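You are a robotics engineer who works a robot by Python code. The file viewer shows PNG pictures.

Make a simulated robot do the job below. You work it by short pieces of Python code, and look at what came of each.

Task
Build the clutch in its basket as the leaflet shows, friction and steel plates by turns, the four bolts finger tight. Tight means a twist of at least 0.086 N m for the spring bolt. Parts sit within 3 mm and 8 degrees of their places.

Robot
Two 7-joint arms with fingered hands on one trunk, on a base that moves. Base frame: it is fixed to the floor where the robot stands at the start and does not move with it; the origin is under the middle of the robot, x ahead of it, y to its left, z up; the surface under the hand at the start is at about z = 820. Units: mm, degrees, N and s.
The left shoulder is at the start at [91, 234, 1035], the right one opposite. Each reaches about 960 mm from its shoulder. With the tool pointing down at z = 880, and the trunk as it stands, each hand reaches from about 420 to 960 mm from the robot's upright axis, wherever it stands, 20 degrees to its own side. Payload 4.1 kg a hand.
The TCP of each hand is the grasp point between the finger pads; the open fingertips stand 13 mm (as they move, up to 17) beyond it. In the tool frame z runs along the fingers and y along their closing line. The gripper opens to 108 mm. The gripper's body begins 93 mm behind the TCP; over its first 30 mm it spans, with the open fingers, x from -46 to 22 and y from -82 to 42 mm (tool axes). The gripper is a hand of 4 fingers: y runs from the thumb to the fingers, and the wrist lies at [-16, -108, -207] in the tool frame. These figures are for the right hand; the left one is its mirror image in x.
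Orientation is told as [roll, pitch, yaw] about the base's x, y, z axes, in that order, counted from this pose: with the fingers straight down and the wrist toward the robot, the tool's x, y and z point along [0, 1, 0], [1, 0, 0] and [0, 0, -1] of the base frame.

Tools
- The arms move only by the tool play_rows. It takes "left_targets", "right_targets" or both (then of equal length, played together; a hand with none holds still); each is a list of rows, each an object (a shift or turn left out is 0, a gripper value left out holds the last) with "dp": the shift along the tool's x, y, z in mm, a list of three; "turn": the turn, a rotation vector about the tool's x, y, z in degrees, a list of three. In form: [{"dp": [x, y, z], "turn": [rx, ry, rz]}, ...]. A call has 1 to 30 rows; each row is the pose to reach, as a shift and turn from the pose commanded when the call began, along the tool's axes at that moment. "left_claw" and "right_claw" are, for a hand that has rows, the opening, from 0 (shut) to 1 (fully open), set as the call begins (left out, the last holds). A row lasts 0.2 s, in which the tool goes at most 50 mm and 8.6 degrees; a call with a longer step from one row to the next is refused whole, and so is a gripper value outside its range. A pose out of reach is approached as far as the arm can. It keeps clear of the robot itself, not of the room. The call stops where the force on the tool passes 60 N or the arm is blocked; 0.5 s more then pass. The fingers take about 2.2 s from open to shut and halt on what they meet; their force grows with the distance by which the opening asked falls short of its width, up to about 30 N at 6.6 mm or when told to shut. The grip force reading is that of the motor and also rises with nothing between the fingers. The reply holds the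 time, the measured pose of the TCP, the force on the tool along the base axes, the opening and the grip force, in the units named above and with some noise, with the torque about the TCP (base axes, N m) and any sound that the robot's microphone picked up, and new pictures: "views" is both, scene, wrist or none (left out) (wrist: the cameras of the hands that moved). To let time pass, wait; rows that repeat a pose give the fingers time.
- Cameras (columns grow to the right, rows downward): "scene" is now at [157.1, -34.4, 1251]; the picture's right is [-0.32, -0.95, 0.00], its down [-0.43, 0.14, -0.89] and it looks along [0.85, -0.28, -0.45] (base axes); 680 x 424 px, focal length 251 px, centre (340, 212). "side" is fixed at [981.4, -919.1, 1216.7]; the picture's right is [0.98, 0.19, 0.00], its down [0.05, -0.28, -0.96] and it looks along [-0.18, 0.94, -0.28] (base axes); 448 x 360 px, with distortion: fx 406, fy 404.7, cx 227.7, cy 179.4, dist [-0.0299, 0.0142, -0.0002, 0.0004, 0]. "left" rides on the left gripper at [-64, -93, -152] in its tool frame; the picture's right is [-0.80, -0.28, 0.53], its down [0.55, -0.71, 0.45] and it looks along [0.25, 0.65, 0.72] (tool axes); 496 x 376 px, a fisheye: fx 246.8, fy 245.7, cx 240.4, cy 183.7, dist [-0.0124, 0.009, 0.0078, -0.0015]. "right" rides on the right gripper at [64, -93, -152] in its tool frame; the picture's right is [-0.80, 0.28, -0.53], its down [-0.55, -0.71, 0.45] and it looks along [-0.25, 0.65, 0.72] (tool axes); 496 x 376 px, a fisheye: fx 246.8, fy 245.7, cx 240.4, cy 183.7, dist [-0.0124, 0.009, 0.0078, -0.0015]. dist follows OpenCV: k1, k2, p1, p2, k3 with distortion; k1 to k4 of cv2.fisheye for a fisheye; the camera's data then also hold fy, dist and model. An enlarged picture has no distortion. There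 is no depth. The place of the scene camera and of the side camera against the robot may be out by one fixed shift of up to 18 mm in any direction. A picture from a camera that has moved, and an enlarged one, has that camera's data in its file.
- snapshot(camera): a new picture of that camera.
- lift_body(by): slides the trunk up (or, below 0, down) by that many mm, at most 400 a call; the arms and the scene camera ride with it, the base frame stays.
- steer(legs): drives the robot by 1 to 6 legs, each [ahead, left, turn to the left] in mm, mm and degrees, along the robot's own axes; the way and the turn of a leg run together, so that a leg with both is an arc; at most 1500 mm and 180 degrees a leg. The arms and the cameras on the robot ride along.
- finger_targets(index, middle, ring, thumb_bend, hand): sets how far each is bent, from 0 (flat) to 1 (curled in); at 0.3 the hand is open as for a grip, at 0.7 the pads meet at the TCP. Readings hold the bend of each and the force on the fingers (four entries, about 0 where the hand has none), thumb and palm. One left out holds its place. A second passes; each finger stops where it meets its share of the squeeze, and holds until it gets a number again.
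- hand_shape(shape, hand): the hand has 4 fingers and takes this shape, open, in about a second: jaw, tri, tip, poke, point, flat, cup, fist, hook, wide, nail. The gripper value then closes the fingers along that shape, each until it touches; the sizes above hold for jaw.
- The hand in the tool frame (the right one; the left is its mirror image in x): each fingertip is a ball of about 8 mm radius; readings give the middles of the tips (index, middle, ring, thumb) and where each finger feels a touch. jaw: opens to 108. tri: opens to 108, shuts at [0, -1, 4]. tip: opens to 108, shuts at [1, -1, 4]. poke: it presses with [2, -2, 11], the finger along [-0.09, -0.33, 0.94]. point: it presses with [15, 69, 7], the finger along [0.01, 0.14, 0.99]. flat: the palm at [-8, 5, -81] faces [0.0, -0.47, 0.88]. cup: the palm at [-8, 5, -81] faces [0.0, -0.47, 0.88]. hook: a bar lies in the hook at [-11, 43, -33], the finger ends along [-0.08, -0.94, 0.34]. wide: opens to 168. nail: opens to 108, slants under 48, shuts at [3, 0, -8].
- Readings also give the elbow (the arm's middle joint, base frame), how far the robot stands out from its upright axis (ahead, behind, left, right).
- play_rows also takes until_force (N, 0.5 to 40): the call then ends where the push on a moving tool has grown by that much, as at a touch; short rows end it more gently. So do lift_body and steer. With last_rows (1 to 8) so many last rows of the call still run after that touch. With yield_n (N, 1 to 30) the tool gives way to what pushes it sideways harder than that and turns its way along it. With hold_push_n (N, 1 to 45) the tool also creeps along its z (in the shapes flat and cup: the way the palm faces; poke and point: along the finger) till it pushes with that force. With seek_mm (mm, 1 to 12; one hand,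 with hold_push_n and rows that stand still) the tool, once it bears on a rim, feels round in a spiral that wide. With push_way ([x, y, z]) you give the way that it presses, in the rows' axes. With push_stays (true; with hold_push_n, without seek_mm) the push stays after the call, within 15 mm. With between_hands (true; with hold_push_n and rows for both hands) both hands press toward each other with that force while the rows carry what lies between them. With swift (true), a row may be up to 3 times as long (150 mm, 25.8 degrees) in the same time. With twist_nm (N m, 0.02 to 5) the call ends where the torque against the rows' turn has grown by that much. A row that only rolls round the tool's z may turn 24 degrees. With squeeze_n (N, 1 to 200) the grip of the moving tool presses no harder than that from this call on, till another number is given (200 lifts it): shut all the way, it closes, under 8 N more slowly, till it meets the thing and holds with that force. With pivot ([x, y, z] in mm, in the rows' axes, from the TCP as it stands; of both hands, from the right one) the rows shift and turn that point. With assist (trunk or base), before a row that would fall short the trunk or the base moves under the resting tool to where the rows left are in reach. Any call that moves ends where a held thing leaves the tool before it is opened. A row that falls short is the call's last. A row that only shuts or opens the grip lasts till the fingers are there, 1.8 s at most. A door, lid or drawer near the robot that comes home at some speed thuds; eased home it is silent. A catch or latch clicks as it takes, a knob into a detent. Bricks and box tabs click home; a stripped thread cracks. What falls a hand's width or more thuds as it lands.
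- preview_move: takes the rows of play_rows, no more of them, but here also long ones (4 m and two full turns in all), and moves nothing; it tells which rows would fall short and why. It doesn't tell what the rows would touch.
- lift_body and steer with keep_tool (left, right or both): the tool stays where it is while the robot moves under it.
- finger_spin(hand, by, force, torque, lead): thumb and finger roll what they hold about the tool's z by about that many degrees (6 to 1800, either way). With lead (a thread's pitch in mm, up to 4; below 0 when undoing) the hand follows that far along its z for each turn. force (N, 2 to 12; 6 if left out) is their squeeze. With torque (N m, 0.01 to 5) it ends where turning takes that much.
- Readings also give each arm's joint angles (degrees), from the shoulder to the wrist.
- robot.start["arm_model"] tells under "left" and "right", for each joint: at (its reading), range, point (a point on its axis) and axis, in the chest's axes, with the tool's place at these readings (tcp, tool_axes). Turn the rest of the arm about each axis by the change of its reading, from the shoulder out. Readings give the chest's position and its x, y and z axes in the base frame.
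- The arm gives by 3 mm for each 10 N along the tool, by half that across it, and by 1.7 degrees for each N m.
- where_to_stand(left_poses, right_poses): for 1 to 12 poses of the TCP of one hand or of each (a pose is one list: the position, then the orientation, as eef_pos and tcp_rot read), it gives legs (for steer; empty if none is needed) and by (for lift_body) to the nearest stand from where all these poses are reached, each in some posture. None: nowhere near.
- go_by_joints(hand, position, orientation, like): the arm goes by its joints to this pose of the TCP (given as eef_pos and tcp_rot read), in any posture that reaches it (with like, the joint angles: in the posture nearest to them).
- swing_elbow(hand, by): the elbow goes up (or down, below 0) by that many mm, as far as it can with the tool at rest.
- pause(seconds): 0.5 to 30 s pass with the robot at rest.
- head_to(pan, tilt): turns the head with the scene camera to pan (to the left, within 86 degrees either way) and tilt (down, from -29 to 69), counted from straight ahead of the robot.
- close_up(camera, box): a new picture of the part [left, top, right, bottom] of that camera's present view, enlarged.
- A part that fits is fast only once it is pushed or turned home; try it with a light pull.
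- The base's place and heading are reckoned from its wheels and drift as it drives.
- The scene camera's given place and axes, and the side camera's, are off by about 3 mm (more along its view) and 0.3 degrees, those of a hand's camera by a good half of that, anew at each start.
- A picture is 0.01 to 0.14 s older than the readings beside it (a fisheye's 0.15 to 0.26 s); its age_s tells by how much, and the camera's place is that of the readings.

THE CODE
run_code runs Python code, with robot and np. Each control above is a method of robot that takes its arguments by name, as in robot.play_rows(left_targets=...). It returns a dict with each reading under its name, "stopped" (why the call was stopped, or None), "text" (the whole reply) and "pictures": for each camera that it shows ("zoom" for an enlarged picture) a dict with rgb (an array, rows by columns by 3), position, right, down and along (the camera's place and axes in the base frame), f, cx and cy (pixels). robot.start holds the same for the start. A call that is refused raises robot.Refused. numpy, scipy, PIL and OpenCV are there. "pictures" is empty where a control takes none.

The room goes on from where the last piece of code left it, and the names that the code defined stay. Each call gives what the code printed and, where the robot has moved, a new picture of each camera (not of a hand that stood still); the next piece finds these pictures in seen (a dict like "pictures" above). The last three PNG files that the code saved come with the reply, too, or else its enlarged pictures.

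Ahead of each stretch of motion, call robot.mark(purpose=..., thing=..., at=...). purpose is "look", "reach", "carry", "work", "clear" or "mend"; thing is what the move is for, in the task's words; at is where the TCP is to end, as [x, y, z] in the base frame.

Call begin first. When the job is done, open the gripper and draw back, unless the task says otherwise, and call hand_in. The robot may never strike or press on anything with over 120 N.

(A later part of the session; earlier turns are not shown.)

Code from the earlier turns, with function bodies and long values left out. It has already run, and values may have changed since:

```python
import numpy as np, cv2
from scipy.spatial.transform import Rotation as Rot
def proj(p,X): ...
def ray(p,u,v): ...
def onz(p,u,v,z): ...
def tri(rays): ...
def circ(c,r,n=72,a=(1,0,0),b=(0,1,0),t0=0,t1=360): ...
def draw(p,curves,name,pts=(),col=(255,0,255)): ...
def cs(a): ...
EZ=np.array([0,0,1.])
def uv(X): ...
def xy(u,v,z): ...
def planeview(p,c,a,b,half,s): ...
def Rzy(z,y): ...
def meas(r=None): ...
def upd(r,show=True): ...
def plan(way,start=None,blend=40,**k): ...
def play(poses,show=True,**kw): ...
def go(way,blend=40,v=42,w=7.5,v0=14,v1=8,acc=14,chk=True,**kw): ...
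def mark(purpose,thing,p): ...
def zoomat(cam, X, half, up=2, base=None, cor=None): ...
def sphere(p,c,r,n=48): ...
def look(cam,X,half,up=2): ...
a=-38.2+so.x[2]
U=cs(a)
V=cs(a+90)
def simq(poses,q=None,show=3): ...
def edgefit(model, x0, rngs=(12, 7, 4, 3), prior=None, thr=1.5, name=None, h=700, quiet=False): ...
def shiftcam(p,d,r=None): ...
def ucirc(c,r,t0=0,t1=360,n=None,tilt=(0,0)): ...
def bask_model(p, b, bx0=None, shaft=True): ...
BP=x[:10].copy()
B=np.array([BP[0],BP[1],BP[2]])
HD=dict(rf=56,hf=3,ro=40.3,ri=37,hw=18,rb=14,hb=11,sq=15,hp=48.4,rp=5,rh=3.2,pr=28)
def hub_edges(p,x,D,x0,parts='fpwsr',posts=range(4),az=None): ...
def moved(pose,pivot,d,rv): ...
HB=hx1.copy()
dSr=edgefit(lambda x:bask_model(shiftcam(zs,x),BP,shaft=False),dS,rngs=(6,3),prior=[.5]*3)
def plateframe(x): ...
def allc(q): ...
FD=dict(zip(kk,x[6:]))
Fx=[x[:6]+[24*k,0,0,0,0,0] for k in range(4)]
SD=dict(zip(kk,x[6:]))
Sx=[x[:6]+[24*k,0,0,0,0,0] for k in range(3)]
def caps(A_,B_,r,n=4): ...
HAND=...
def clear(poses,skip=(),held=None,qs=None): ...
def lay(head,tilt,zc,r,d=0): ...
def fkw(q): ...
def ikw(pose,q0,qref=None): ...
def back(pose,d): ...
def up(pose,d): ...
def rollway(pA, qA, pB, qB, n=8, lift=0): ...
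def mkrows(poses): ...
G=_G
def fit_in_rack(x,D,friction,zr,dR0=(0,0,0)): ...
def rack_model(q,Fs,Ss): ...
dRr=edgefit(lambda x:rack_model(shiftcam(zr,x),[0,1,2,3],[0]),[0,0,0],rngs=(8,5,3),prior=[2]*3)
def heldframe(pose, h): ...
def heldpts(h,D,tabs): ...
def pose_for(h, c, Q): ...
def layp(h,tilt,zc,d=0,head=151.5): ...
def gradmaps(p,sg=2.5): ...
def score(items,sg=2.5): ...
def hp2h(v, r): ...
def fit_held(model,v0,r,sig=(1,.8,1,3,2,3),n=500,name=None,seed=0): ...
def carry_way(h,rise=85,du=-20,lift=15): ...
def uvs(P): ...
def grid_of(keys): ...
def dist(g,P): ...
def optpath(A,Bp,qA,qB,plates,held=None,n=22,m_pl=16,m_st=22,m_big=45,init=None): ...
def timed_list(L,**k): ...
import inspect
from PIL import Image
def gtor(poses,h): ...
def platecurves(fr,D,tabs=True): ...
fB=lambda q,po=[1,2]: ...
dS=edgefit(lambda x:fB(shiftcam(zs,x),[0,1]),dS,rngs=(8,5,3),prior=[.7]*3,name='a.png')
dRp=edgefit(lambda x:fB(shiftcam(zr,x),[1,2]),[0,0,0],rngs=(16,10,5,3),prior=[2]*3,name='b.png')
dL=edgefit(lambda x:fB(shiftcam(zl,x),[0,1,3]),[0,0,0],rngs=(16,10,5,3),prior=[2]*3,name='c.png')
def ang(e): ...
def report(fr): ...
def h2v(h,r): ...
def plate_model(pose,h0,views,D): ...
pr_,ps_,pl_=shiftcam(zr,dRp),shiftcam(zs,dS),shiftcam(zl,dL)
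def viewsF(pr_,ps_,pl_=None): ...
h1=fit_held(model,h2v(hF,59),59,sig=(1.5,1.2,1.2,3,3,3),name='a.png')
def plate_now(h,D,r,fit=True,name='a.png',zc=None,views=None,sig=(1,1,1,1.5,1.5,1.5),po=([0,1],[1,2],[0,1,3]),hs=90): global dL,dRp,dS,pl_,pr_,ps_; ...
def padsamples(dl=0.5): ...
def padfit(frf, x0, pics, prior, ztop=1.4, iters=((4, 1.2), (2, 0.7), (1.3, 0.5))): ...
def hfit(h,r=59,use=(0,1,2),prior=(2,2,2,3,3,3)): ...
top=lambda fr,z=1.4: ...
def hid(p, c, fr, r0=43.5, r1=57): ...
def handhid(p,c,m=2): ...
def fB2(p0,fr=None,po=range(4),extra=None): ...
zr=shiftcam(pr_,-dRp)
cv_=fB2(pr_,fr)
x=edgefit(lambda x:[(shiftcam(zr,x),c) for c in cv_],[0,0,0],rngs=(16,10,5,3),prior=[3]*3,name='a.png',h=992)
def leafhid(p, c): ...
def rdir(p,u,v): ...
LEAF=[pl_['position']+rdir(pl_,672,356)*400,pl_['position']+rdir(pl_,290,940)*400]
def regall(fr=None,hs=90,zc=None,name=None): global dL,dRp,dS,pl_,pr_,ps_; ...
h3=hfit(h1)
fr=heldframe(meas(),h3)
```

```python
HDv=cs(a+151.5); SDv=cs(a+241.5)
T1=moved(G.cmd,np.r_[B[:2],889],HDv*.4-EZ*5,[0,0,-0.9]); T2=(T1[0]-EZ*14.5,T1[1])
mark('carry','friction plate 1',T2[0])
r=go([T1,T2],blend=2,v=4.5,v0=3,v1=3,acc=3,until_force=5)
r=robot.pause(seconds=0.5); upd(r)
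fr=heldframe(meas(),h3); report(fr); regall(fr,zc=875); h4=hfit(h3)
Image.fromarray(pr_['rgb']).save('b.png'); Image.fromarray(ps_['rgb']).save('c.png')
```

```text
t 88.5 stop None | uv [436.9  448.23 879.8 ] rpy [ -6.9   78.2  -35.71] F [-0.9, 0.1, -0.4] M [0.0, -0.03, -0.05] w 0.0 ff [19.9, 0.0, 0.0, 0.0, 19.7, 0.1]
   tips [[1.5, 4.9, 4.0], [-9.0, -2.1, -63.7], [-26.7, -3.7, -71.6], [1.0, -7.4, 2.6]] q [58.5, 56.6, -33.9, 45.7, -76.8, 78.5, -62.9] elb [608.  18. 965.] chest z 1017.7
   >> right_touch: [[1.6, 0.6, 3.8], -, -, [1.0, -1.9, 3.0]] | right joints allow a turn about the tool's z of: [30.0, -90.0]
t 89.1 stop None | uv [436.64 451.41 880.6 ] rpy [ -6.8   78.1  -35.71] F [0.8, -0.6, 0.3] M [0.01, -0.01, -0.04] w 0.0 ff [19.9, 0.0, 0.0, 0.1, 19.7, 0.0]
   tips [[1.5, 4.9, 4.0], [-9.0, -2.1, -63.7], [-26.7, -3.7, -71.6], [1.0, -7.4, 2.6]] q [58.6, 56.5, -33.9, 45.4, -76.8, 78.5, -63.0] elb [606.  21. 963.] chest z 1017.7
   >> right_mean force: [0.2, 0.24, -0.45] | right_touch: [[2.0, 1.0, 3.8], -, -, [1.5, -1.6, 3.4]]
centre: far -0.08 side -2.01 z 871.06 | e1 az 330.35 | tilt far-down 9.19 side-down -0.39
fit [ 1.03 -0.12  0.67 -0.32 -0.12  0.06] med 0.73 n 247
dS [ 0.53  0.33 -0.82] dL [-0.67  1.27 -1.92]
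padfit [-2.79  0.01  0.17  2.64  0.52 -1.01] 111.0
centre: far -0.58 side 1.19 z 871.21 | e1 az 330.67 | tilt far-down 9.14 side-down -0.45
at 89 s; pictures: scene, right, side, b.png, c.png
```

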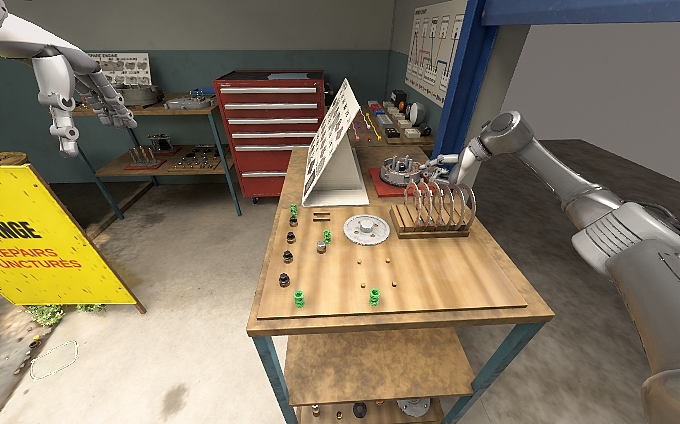

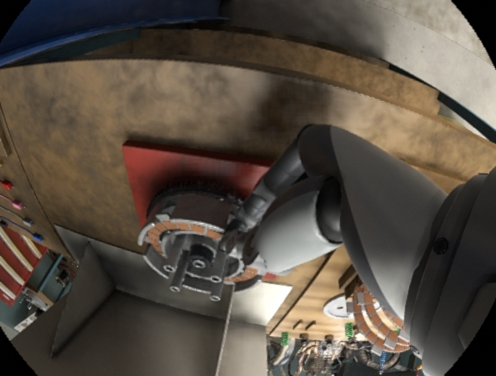

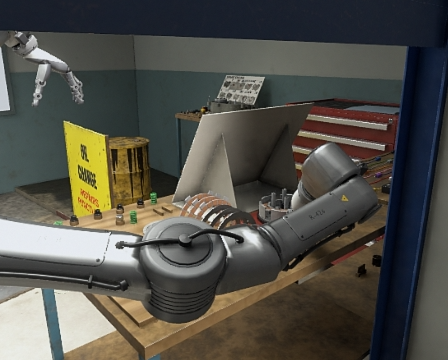

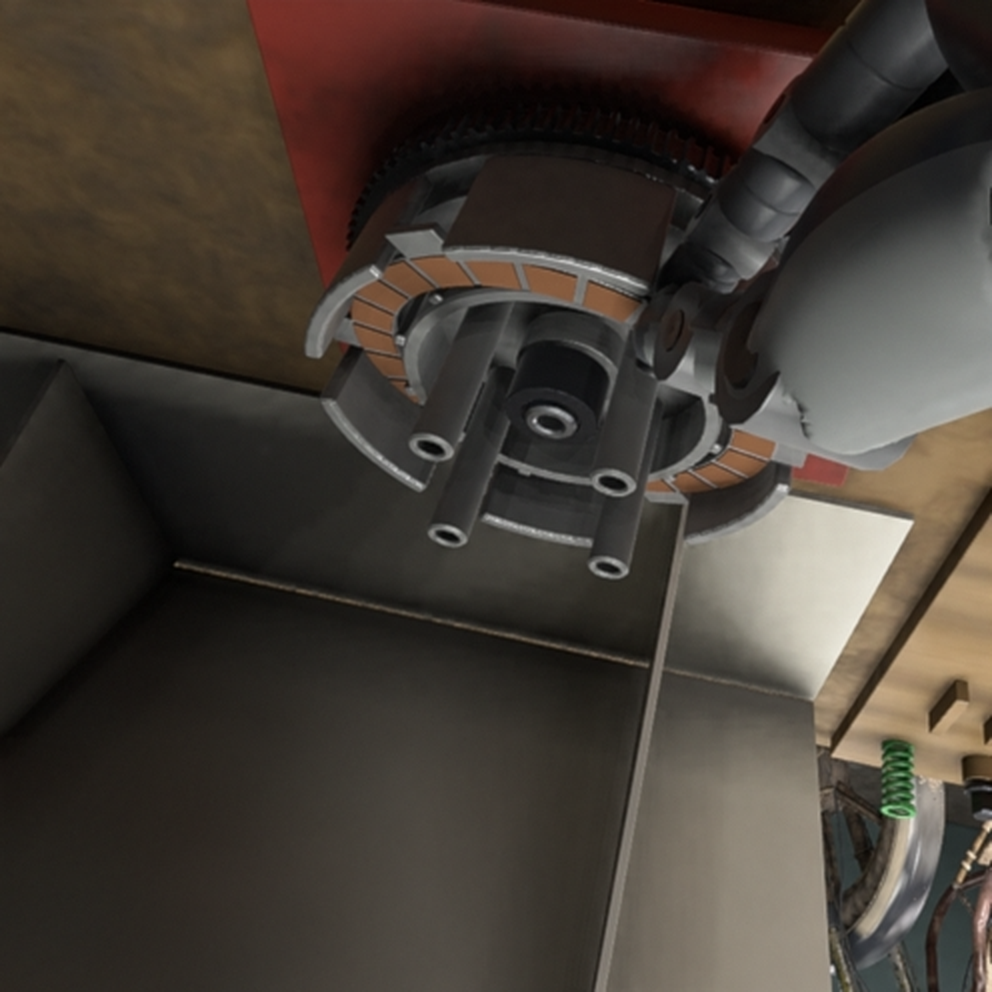

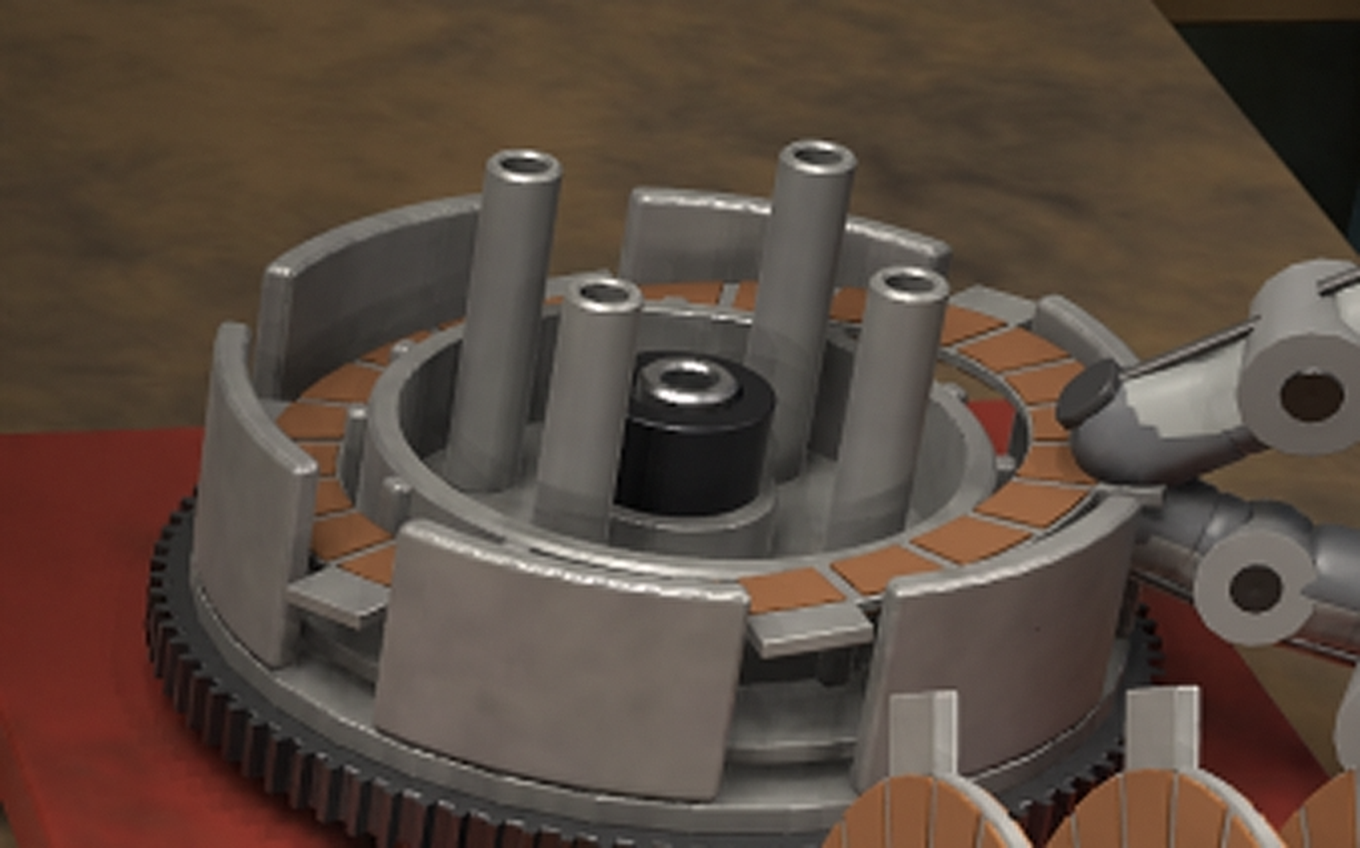

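```python
P0=(G.cmd[0]-EZ*1.5,G.cmd[1]); P1=(P0[0]-HDv*26-EZ*1,P0[1])
mark('clear','friction plate 1',P1[0])
poses=[P0,P0]+[(P0[0]+(P1[0]-P0[0])*t,P0[1]) for t in (.1,.28,.5,.72,.9,1)]
r=play(poses,right_claw=0.085)
r=robot.pause(seconds=0.5); upd(r)
regall(None,zc=870)
Image.fromarray(pr_['rgb']).save('b.png'); Image.fromarray(ps_['rgb']).save('c.png')
```

```text
t 91.2 stop None | uv [458.91 436.64 877.5 ] rpy [ -6.6   78.3  -35.71] F [-0.1, 0.6, -0.8] M [-0.02, 0.0, 0.05] w 8.9 ff [0.0, 0.1, 0.0, 0.0, 0.0, 0.1]
   tips [[0.8, 11.2, 5.3], [-8.8, -3.0, -53.4], [-26.9, -8.5, -60.5], [0.1, -11.9, 2.7]] q [56.2, 58.9, -32.9, 47.1, -75.6, 79.0, -64.0] elb [619.   9. 962.] chest z 1017.8
   >> right joints allow a turn about the tool's z of: [30.0, -100.0]
t 91.7 stop None | uv [458.71 436.74 877.4 ] rpy [ -6.6   78.3  -35.71] F [-0.4, 0.4, 0.4] M [0.0, 0.01, 0.0] w 6.6 ff [0.0, 0.0, 0.0, 0.0, 0.0, 0.0]
   tips [[0.8, 11.2, 5.3], [-8.9, -4.1, -52.2], [-26.4, -8.0, -60.8], [0.3, -13.8, 4.3]] q [56.3, 58.8, -32.9, 47.1, -75.6, 79.0, -64.1] elb [619.   9. 962.] chest z 1017.7
   >> right_mean force: [0.0, 0.24, -0.11]
fit [ 0.23 -1.5  -2.27 -0.14  0.18  0.03] med 0.55 n 331
dS [ 0.34 -0.13 -0.59] dL [-0.53  1.39 -2.17]
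at 92 s; pictures: scene, right, side, b.png, c.png
```

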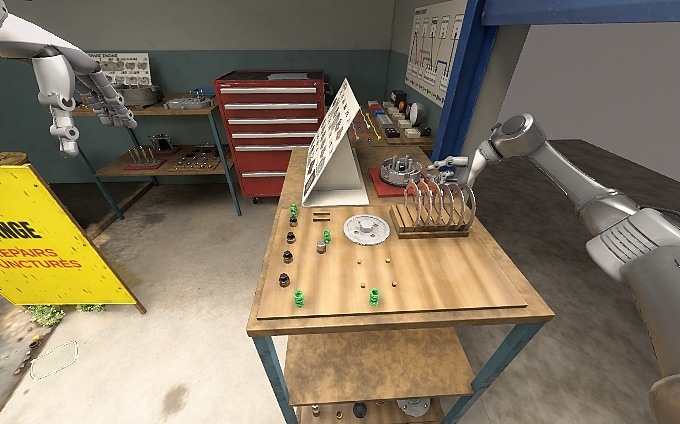

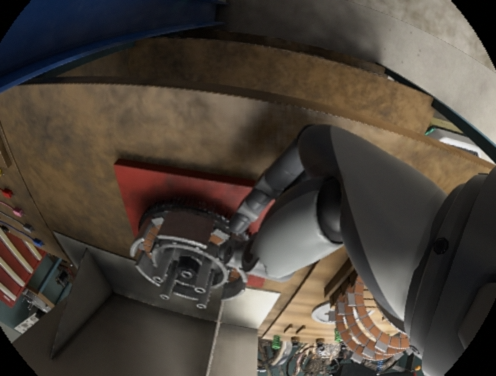

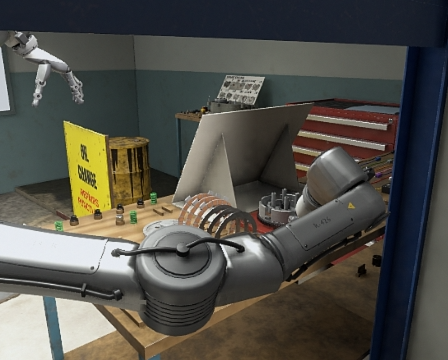

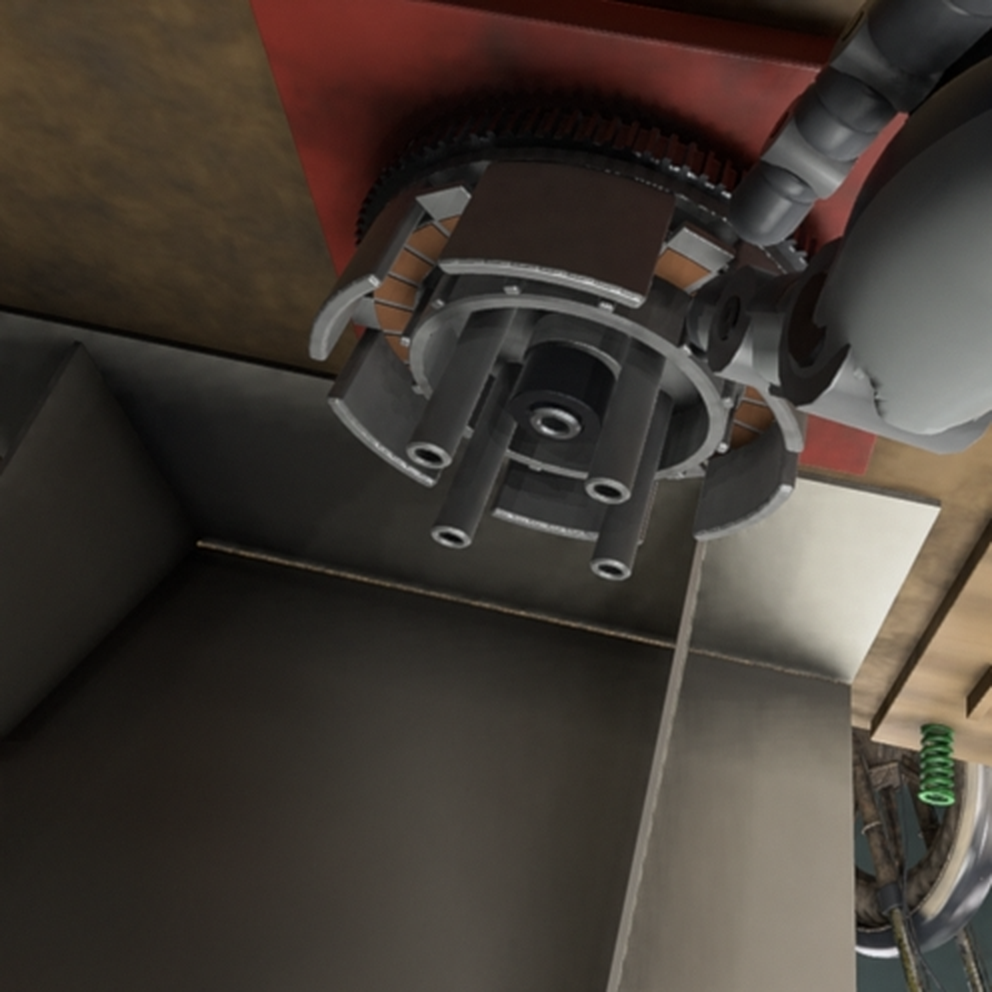

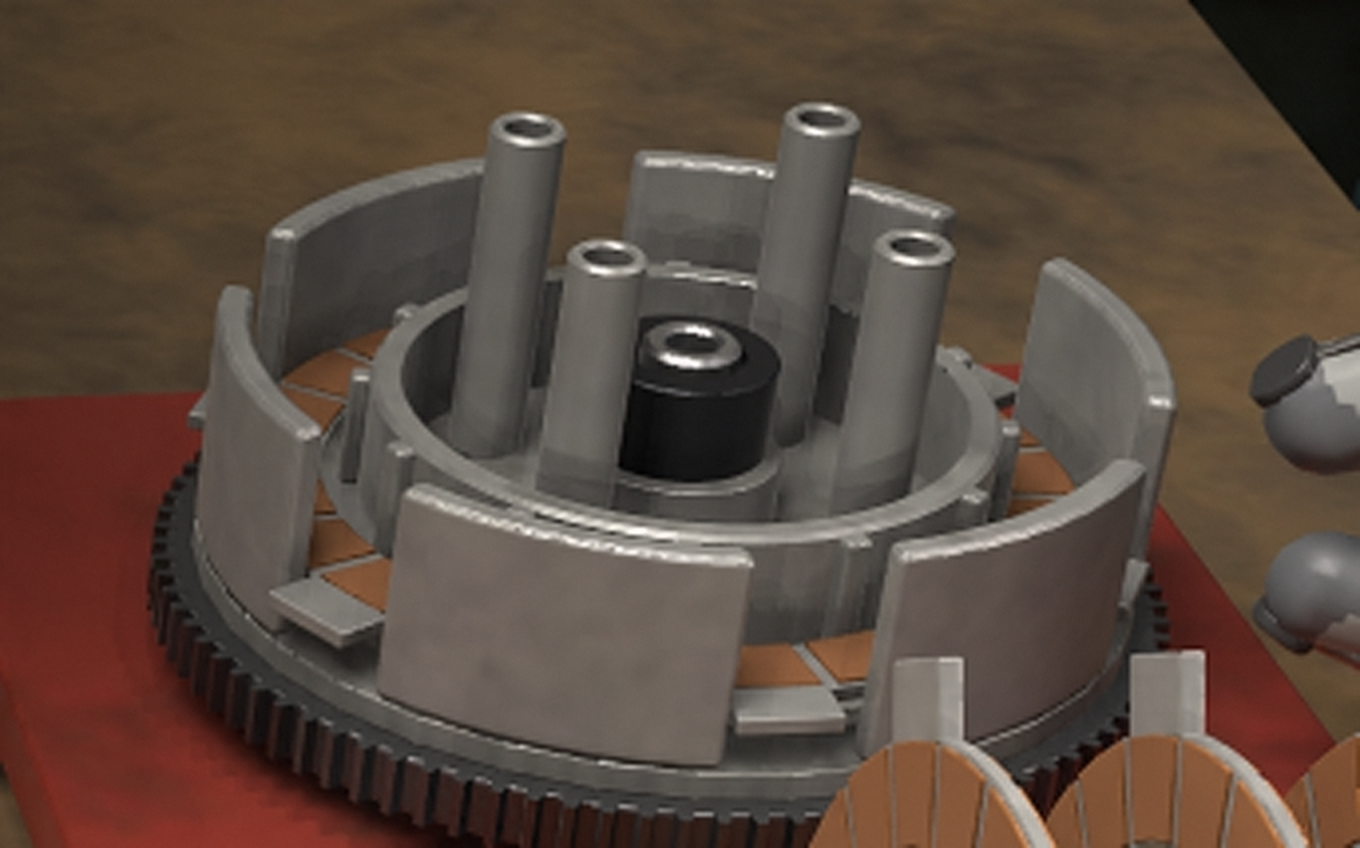

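```python
def bframe(x):
    # x: far, side, z, az, tilt far-down, side-down
    n=EZ+np.radians(x[4])*HDv+np.radians(x[5])*SDv; n/=np.linalg.norm(n); e1=cs(a+x[3]); e1=e1-n*(e1@n); e1/=np.linalg.norm(e1)
    return np.r_[B[:2],x[2]]+HDv*x[0]+SDv*x[1],e1,np.cross(n,e1),n
x=padfit(bframe,[1,0,859.3,330,0,0],[(pr_,(-10,290)),(ps_,(-70,270)),(pl_,(-150,100))],np.array([2,2,2,3,2,2.]))
fr=bframe(x); draw(ps_,platecurves(top(fr),FD),'a.png'); draw(pr_,platecurves(top(fr),FD),'b.png'); F1in=x
q=np.array(G.r['right_joint angles'],float); print(q, Sx, Fx)
def pinch2(x,el,r,sy=-1,dz_=2.5,dy=-0.8,dx=0.5):
    c=xy(*x[:3]); e=-V*np.cos(np.radians(el))+EZ*np.sin(np.radians(el)); R=Rzy(-e,sy*U)
    return c+e*r-R@np.array([dx,dy,dz_]),R
for nm,x_,els in (('S3',Sx[2],(22.5,52.5,82.5,112.5)),('F2',Fx[1],(60,120))):
  for el in els:
    for sy in (-1,1):
        P_=pinch2(x_,el,52,sy)
        for q0 in ([50,85,-40,100,-60,60,100 if sy<0 else -60],):
            o=simq([P_]*5,np.array(q0,float),show=0)[-1]; print(nm,el,sy,o[0].round(),'elb',o[1].round(),'wr',o[2].round(),round(o[3],1))
```

```text
padfit [  1.36   0.12 858.83 330.9    0.14  -0.09] 85.7
[ 56.3  58.8 -32.9  47.1 -75.6  79.  -64.1] [array([420.25, 244.89, 884.01,   0.22,   0.03,  22.51]), array([444.25, 244.89, 884.01,   0.22,   0.03,  22.51]), array([468.25, 244.89, 884.01,   0.22,   0.03,  22.51])] [array([324.93, 252.26, 887.28,   0.17,  -0.01,   0.11]), array([348.93, 252.26, 887.28,   0.17,  -0.01,   0.11]), array([372.93, 252.26, 887.28,   0.17,  -0.01,   0.11]), array([396.93, 252.26, 887.28,   0.17,  -0.01,   0.11])]
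S3 22.5 -1 [-18.  92.   2. 122. -39.   7.  46.] elb [ 759. -268. 1028.] wr [ 576.   10. 1000.] 0.0
S3 22.5 1 [  74.   79.  -73.  141. -154.  115.    7.] elb [ 674.  -44. 1080.] wr [361.  -3. 969.] 10.7
S3 52.5 -1 [ 31.  99. -31. 106. -51.  43.  89.] elb [ 742. -190. 1085.] wr [ 576.   99. 1102.] 0.0
S3 52.5 1 [  77.   80.  -61.  123. -124.  114.  -22.] elb [ 671.  -46. 1103.] wr [ 361.   72. 1081.] 0.0
S3 82.5 -1 [ 60.  81. -47.  80. -56.  82. 106.] elb [ 695.  -70. 1054.] wr [ 576.  227. 1145.] 0.0
S3 82.5 1 [  93.   73.  -78.   96. -105.  115.  -47.] elb [ 624.   -8. 1148.] wr [ 361.  194. 1141.] 0.0
S3 112.5 -1 [ 75.  61. -61.  42. -53. 112. 108.] elb [ 597.   36. 1047.] wr [ 576.  360. 1119.] 0.0
S3 112.5 1 [ 107.   56. -110.   62.  -85.  115.  -78.] elb [ 523.   46. 1190.] wr [ 361.  329. 1132.] 0.0
F2 60 -1 [ 58.  82. -44. 106. -72.  54. 120.] elb [ 701.  -79. 1054.] wr [ 456.  136. 1122.] 0.0
F2 60 1 [  98.   62.  -80.  111. -110.  115.  -13.] elb [ 562.   37. 1157.] wr [ 241.  107. 1105.] 0.0
F2 120 -1 [ 79.  49. -63.  38. -51. 110. 120.] elb [ 525.   78. 1039.] wr [ 456.  397. 1105.] 0.0
F2 120 1 [ 113.   35. -132.   46.  -62.  115.  -84.] elb [ 388.   79. 1195.] wr [ 241.  368. 1122.] 0.4
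at 92 s; pictures: a.png, b.png
```

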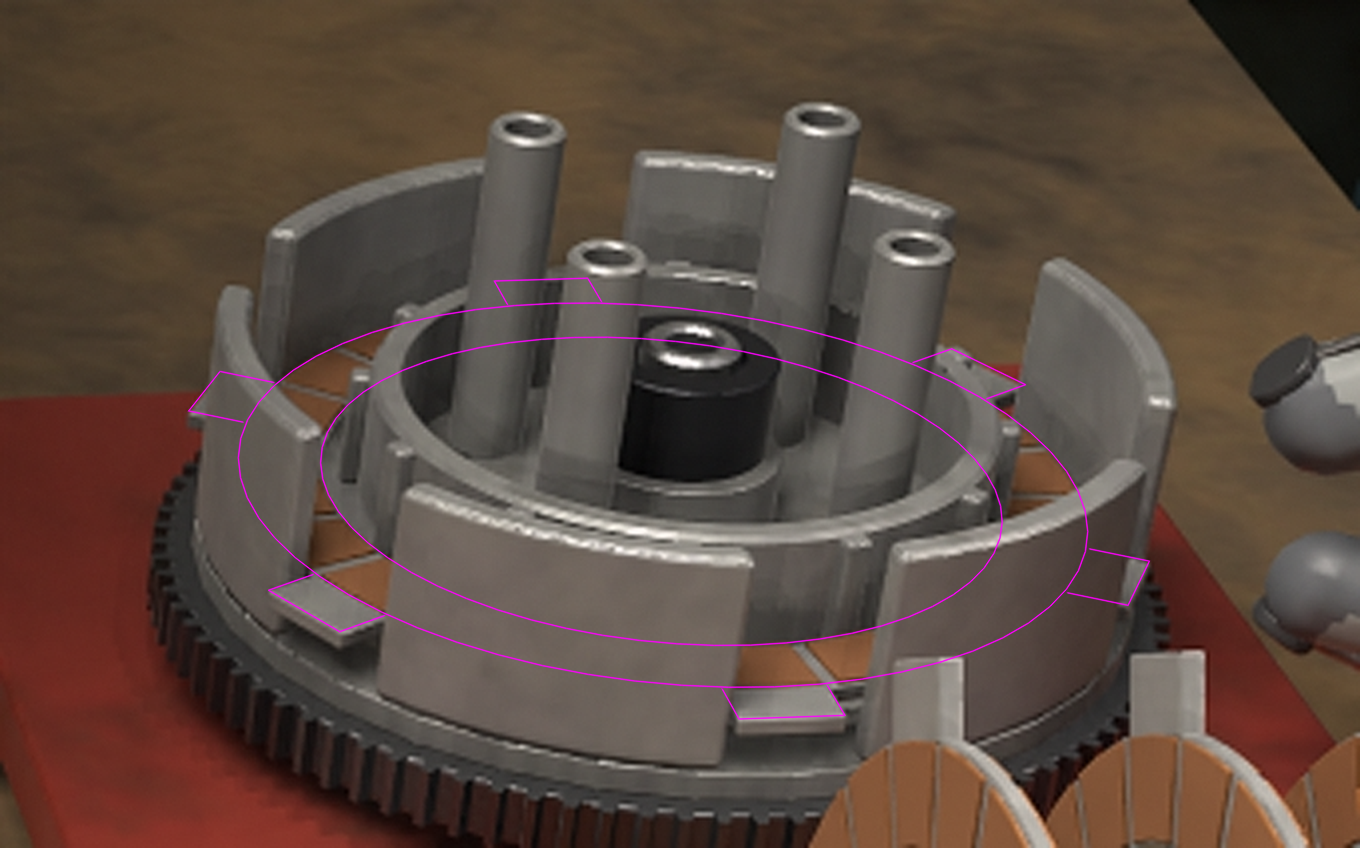

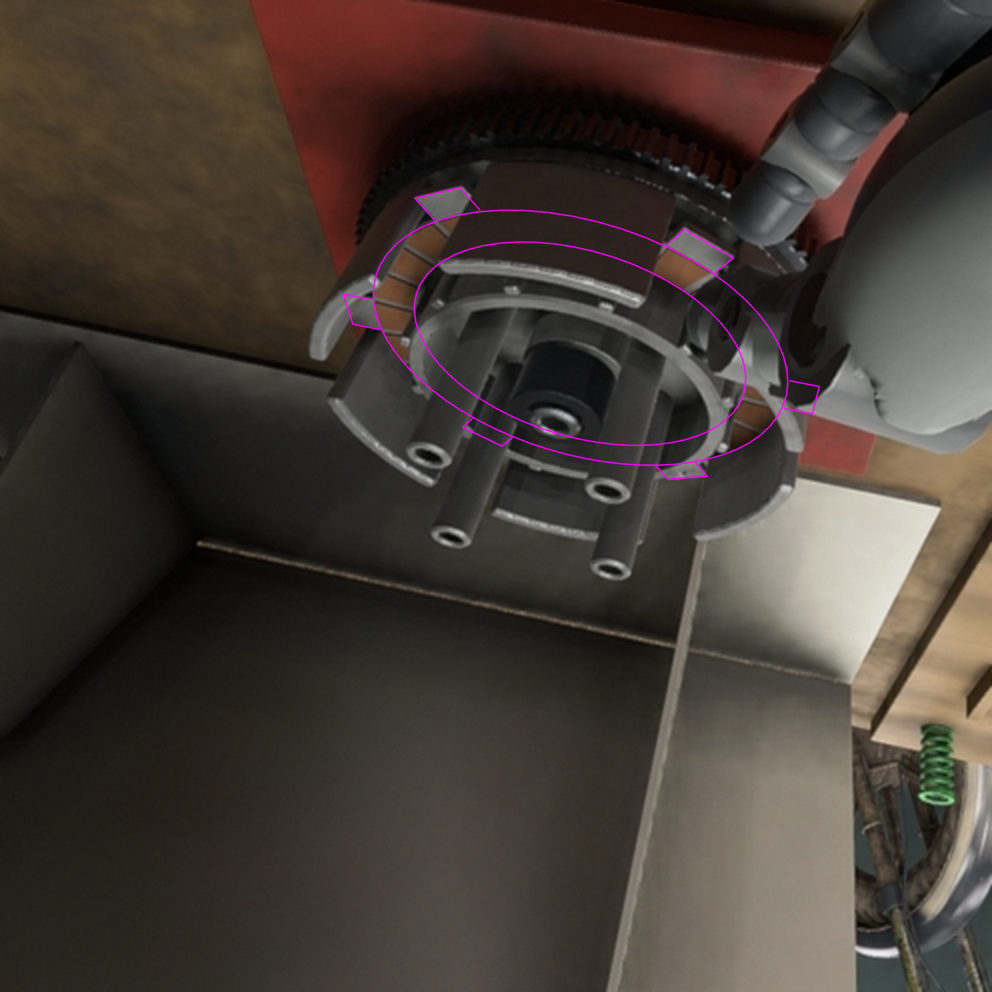

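```python
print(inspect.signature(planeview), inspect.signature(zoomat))
MOUNT=np.array([64,-93,-152.])
def camhand(p=None):
    p=p or pr_; return p['position']-G.cmd[1]@MOUNT,G.cmd[1]
ch=camhand(); print(uv(ch[0]),uv(G.cmd[0]),G.cmd[1].T@(ch[0]-G.cmd[0]))
def toolview(p,pose,x=1.5,ry=(-40,45),rz=(-60,22),s=11,name=None,lines=()):
    ys=np.arange(ry[0],ry[1],1/s); zs_=np.arange(rz[0],rz[1],1/s); Z,Y=np.meshgrid(zs_,ys)
    X=pose[0]+np.c_[np.full(Y.size,x),Y.ravel(),Z.ravel()]@pose[1].T; q=proj(p,X).astype(np.float32)
    im=cv2.remap(p['rgb'],q[:,0].reshape(Y.shape),q[:,1].reshape(Y.shape),cv2.INTER_CUBIC); im=np.clip(im*1.5,0,255).astype(np.uint8)
    for y in range(ry[0]//5*5,ry[1],5):
        cv2.line(im,(0,int((y-ry[0])*s)),(im.shape[1],int((y-ry[0])*s)),(255,255,0) if y%10==0 else (90,90,0),1); cv2.putText(im,str(y),(2,int((y-ry[0])*s)-2),0,.45,(255,255,255),1)
    for z in range(rz[0]//5*5,rz[1],5):
        cv2.line(im,(int((z-rz[0])*s),0),(int((z-rz[0])*s),im.shape[0]),(255,255,0) if z%10==0 else (90,90,0),1); cv2.putText(im,str(z),(int((z-rz[0])*s)+2,12),0,.45,(255,255,255),1)
    if name: Image.fromarray(im).save(name)
    return im
zf=shiftcam(look('scene',G.cmd[0]-G.cmd[1][:,2]*18,60,2),dS)
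toolview(zf,G.cmd,name='a.png');
```

```text
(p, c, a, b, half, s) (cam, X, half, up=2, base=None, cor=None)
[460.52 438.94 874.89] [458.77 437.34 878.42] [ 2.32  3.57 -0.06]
at 92 s; pictures: a.png
```

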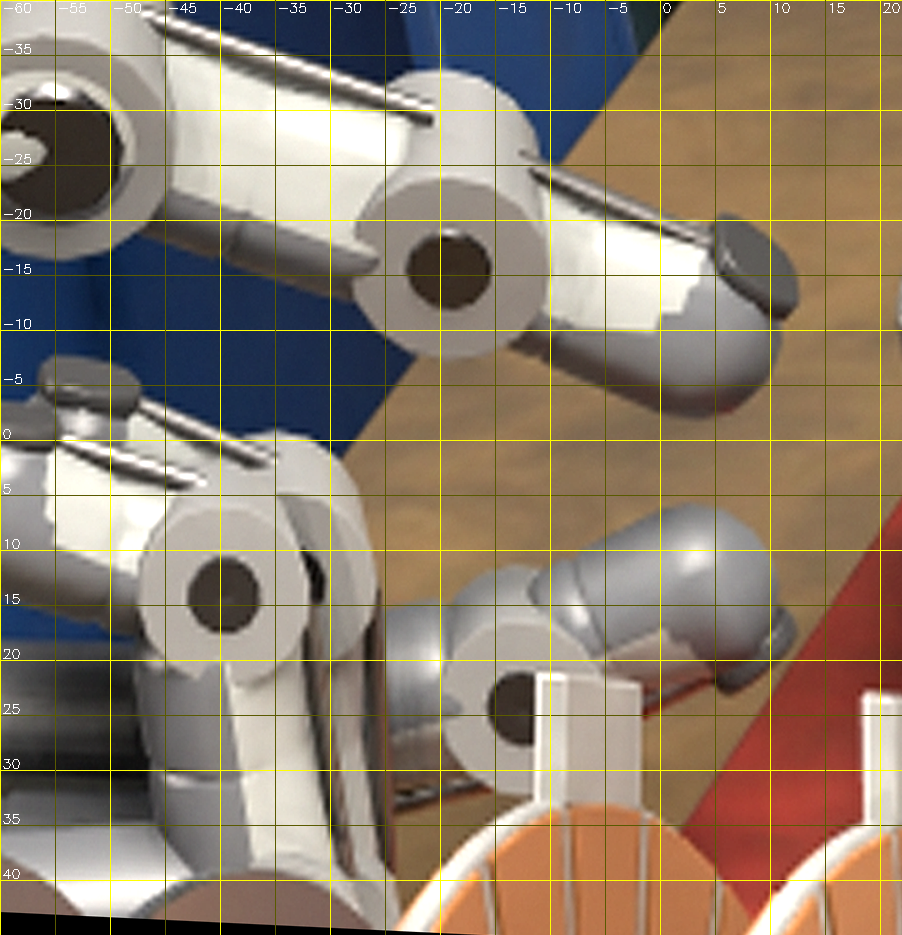

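```python
def pinch3(x,el,r,at=(0.8,0,4),rx=3):
    # tool pose that puts the plate's point (el,r) at tool point 'at', the hand leaning rx degrees to the thumb's side
    c=xy(*x[:3]); e=-V*np.cos(np.radians(el))+EZ*np.sin(np.radians(el)); R=Rzy(-e,-U)@Rot.from_rotvec([-np.radians(rx),0,0]).as_matrix()
    return c+e*r-R@np.array(at),R
PS=pinch3(Sx[2],52.5,51.5); hovS=back(PS,24); print(uv(PS[0]),uv(hovS[0]),PS[1][:,2]@U)
q=np.array(G.r['right_joint angles'],float)
qS=simq([hovS]*5,np.array([37,96,-36,106,-52,45,89.]),show=0)[-1]; print(qS); qS=qS[0]
pl=['F2','F3','F4','S1','S2','S3']
A=(G.cmd[0]+EZ*25-HDv*4,G.cmd[1]); qA=simq([A]*4,q,show=0)[-1][0]
pre=back(PS,42)
path=optpath(A,pre,qA,qS,pl,None,m_pl=22,m_st=25,m_big=40,init=[np.r_[np.tile(EZ*50,4),0,0,0,0,0],np.r_[EZ*50-U*30,EZ*70-U*40,EZ*60-U*40,EZ*30-U*20,0,0,0,0,0]])
poses=plan([A]+path[20::20]+[pre,hovS],blend=15,v=55,w=13,acc=18)
o=simq(poses,show=2); print(len(poses),clear(poses,skip=('F1',),qs=[x[0] for x in o]))
print(np.array([uv(p) for p,R in poses]).round().tolist())
```

```text
[468.46 211.74 928.53] [469.72 197.15 947.54] -0.05233595624294393
(array([ 27.42, 103.74, -30.07, 108.06, -39.49,  40.99,  79.71]), array([ 740.45, -209.88, 1111.8 ]), array([ 588.62,   87.7 , 1116.9 ]), np.float64(4.0099083319945606e-12))
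cost 3339 viol 0.9
q [ 55  63 -31  55 -74  78 -50] elb [641.  -7. 973.] wr [ 607.  310. 1067.] e 0.0 sw -63
q [ 49  71 -27  75 -72  70 -14] elb [681. -52. 987.] wr [ 583.  241. 1108.] e 0.0 sw -67
q [ 45  78 -25  89 -70  63  18] elb [ 706.  -88. 1005.] wr [ 563.  186. 1128.] e 0.0 sw -71
q [ 40  84 -23  97 -67  57  45] elb [ 724. -123. 1025.] wr [ 556.  143. 1133.] e 0.0 sw -76
q [ 33  91 -21 103 -60  51  67] elb [ 738. -161. 1050.] wr [ 564.  110. 1134.] e 0.0 sw -82
q [ 22  99 -17 107 -48  46  81] elb [ 744. -203. 1087.] wr [ 582.   85. 1133.] e 0.0 sw -90
q [ 20 100 -19 107 -46  45  85] elb [ 745. -206. 1087.] wr [ 589.   88. 1117.] e 0.0 sw -92
14 {('hand', 'table'): (np.float64(33.4), 0), ('hand', 'basket'): (np.float64(18.0), 0), ('hand', 'S1'): (np.float64(32.1), 9), ('hand', 'S2'): (np.float64(16.9), 13), ('hand', 'S3'): (np.float64(13.8), 13)}
[[462.0, 435.0, 899.0], [459.0, 420.0, 924.0], [455.0, 399.0, 949.0], [450.0, 377.0, 971.0], [446.0, 355.0, 985.0], [443.0, 333.0, 992.0], [442.0, 312.0, 992.0], [444.0, 290.0, 989.0], [447.0, 268.0, 985.0], [451.0, 245.0, 980.0], [458.0, 222.0, 973.0], [465.0, 201.0, 967.0], [470.0, 188.0, 960.0], [470.0, 197.0, 948.0]]
at 92 s; pictures: none, as the robot has not moved
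```

```python
mark('reach','steel plate 1',PS[0])
r=play(poses,swift=True)
r=robot.pause(seconds=0.5); upd(r)
cR=xy(455,235,915)
zr=look('right',cR,75,2); zs=look('scene',cR,75,2); zl=look('left',cR,75,2)
Image.fromarray(zr['rgb']).save('a.png'); Image.fromarray(zs['rgb']).save('b.png'); Image.fromarray(zl['rgb']).save('c.png')
```

```text
t 95.1 stop None | uv [469.29 197.32 949.2 ] rpy [-37.7   -2.3  181.99] F [-0.6, 0.5, -0.5] M [0.01, -0.01, 0.0] w 6.6 ff [0.0, 0.1, 0.1, 0.0, 0.0, 0.1]
   tips [[0.8, 11.2, 5.3], [-9.0, -4.2, -50.9], [-26.4, -8.0, -60.8], [0.3, -13.8, 4.3]] q [18.1, 100.3, -16.6, 107.0, -45.1, 44.7, 84.4] elb [ 742. -208. 1089.] chest z 1016.0
   >> right joints allow a turn about the tool's z of: [40.0, -300.0]
t 95.6 stop None | uv [469.43 197.8  948.8 ] rpy [-37.6   -2.3  182.09] F [-0.6, -0.1, -0.2] M [0.0, 0.01, 0.01] w 6.6 ff [0.1, 0.0, 0.0, 0.0, 0.1, 0.0]
   tips [[0.8, 11.2, 5.3], [-9.0, -4.2, -50.9], [-26.4, -8.0, -60.8], [0.3, -13.8, 4.3]] q [18.2, 100.3, -16.6, 107.0, -45.2, 44.8, 84.4] elb [ 744. -208. 1088.] chest z 1016.0
   >> right_mean force: [0.45, -0.18, -0.02]
Traceback (most recent call last):
  File "code105", line 6, in <module>
    zr=look('right',cR,75,2); zs=look('scene',cR,75,2); zl=look('left',cR,75,2)
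                                                           ~~~~^^^^^^^^^^^^^^^^
  File "code30", line 14, in look
    def look(cam,X,half,up=2): return zoomat(cam,X,half,up,cor=COR[cam])
                                      ~~~~~~^^^^^^^^^^^^^^^^^^^^^^^^^^^^
  File "code27", line 12, in zoomat
    z=zoom(cam,box,None,up)
  File "code7", line 71, in zoom
    r=robot.close_up(camera=cam,box=[float(b) for b in box])
Refused: 518.6633118337578 is not a number from 0 to 496
at 96 s; pictures: scene, right, side, 352_zoom.png, 354_zoom.png
```

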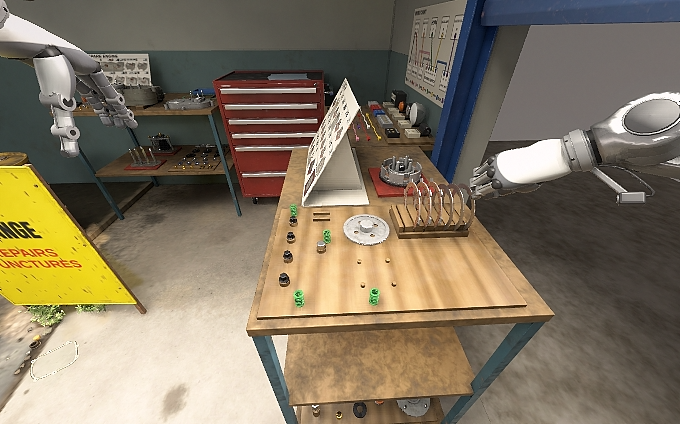

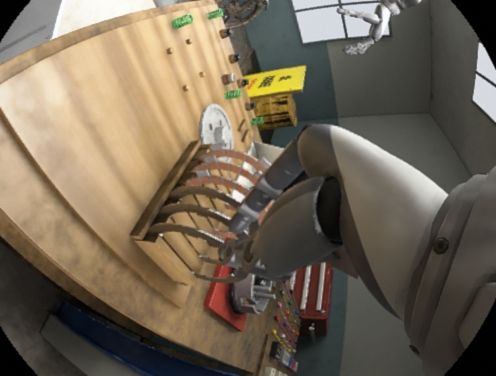

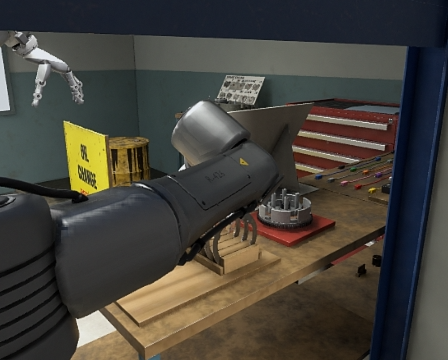

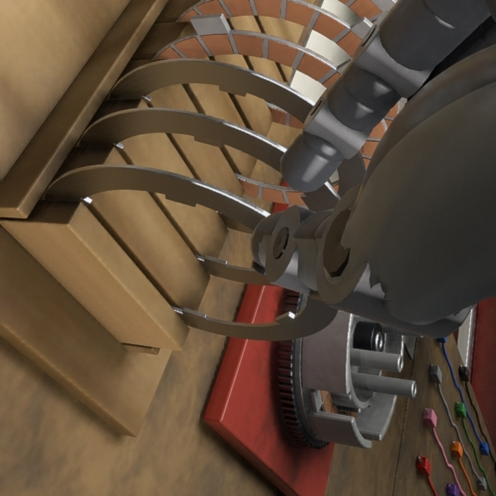

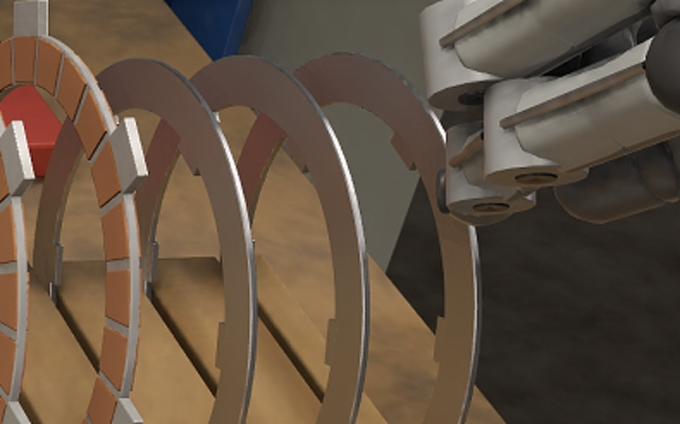

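```python
def vis(p0,items,extra=None):
    keep=[]
    for _,c in items:
        m=handhid(p0,c)
        if extra is not None: m|=extra(p0,c)
        idx=np.where(~m)[0]
        if len(idx)>=3:
            run=max(np.split(idx,np.where(np.diff(idx)>1)[0]+1),key=len)
            if len(run)>=3: keep.append(c[run])
    return keep
def rackreg(Fs,Ss,cR,names=('a.png','b.png')):
    global dRr,dSr,pr_,ps_
    zr=look('right',cR,75,2); zs=look('scene',cR,75,2)
    cv_=vis(zr,rack_model(zr,Fs,Ss)); x=edgefit(lambda x:[(shiftcam(zr,x),c) for c in cv_],[0,0,0],rngs=(18,12,6,3),prior=[3]*3,quiet=True)
    dRr=edgefit(lambda x:[(shiftcam(zr,x[:3],x[3:]),c) for c in cv_],np.r_[x,0,0,0],rngs=(5,3),prior=[3]*3+[.3]*3,name=names[0],h=992)
    cv2_=vis(zs,rack_model(zs,Fs,Ss)); dSr=edgefit(lambda x:[(shiftcam(zs,x),c) for c in cv2_],dSr,rngs=(10,5,3),prior=[1.2]*3,name=names[1])
    pr_,ps_=shiftcam(zr,dRr[:3],dRr[3:]),shiftcam(zs,dSr)
    ch=camhand(pr_); print('camhand - cmd in tool axes',G.cmd[1].T@(ch[0]-G.cmd[0]))
rackreg([2,3],[0,1,2],xy(450,232,900))
```

```text
fit [-0.73 -2.54 -1.2  -0.01  0.21 -0.04] med 0.37 n 185
fit [ 0.01 -0.34 -0.5 ] med 0.44 n 306
camhand - cmd in tool axes [ 2.67 -1.02  0.5 ]
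at 96 s; pictures: a.png, b.png
```

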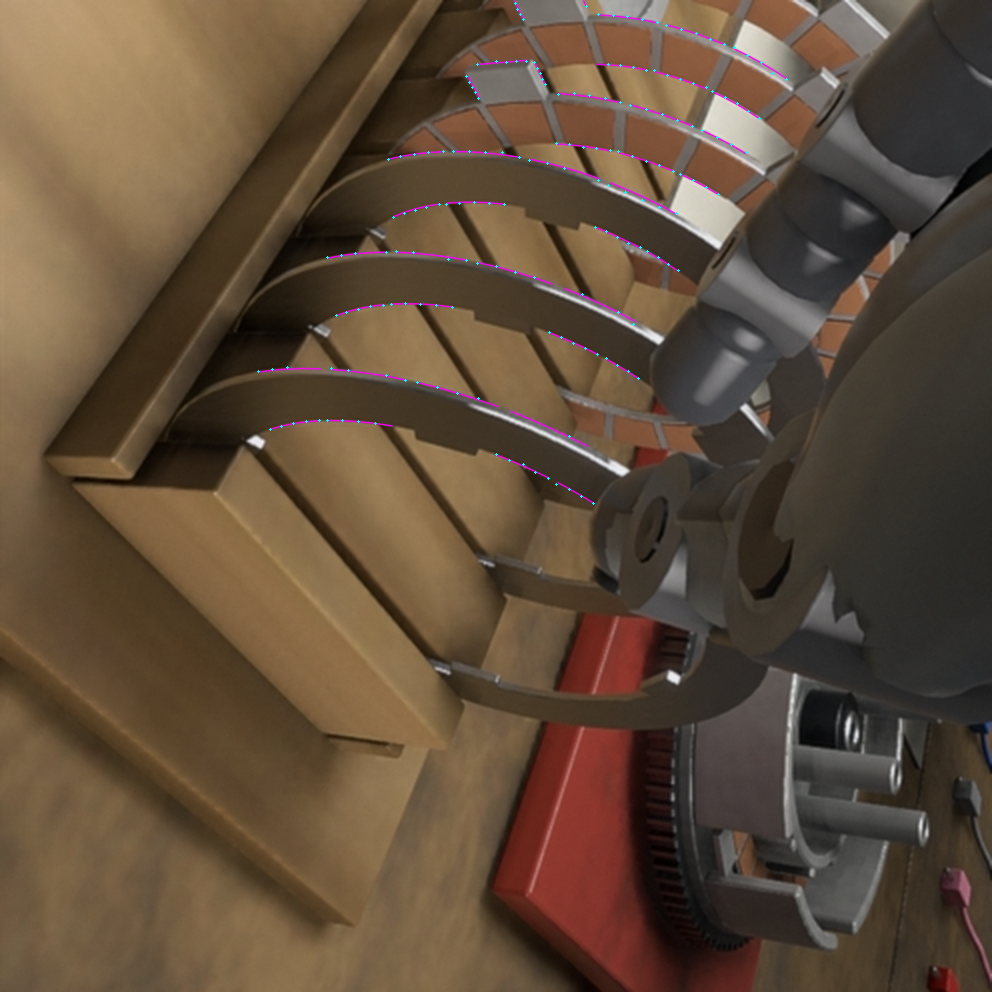

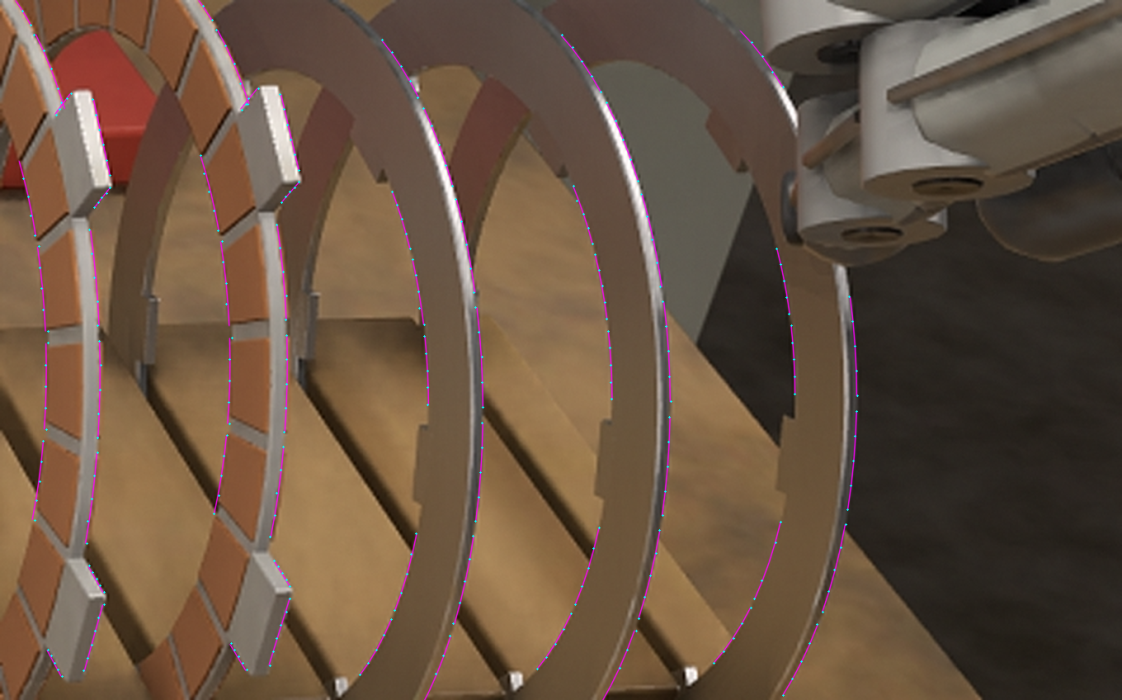

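```python
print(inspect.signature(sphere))
tI=G.cmd[0]+G.cmd[1]@np.array([0.8,11.2,4])
zr2=look('right',tI,26,2); zs2=shiftcam(look('scene',tI,24,2),dSr)
cv_=vis(zr2,rack_model(zr2,[2,3],[0,1,2]))
zr2=shiftcam(zr2,dRr[:3],dRr[3:]); zr2['position']=pr_['position']
def ballc(p,X,r=7.8):
    d=X-p['position']; d/=np.linalg.norm(d); e1=np.cross(d,EZ); e1/=np.linalg.norm(e1); return circ(X,r,40,e1,np.cross(d,e1),0,360)
o=np.array([1.5,-2.2,0]); tI2=tI+G.cmd[1]@o; tT2=G.cmd[0]+G.cmd[1]@(np.array([0.3,-12.6,3])+o)
draw(pr_,[ballc(pr_,tI2),ballc(pr_,tT2)],'a.png'); draw(zs2,[ballc(zs2,tI2),ballc(zs2,tT2)]+platecurves(plateframe(Sx[2]),SD),'b.png')
```

```text
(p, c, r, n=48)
at 96 s; pictures: a.png, b.png
```

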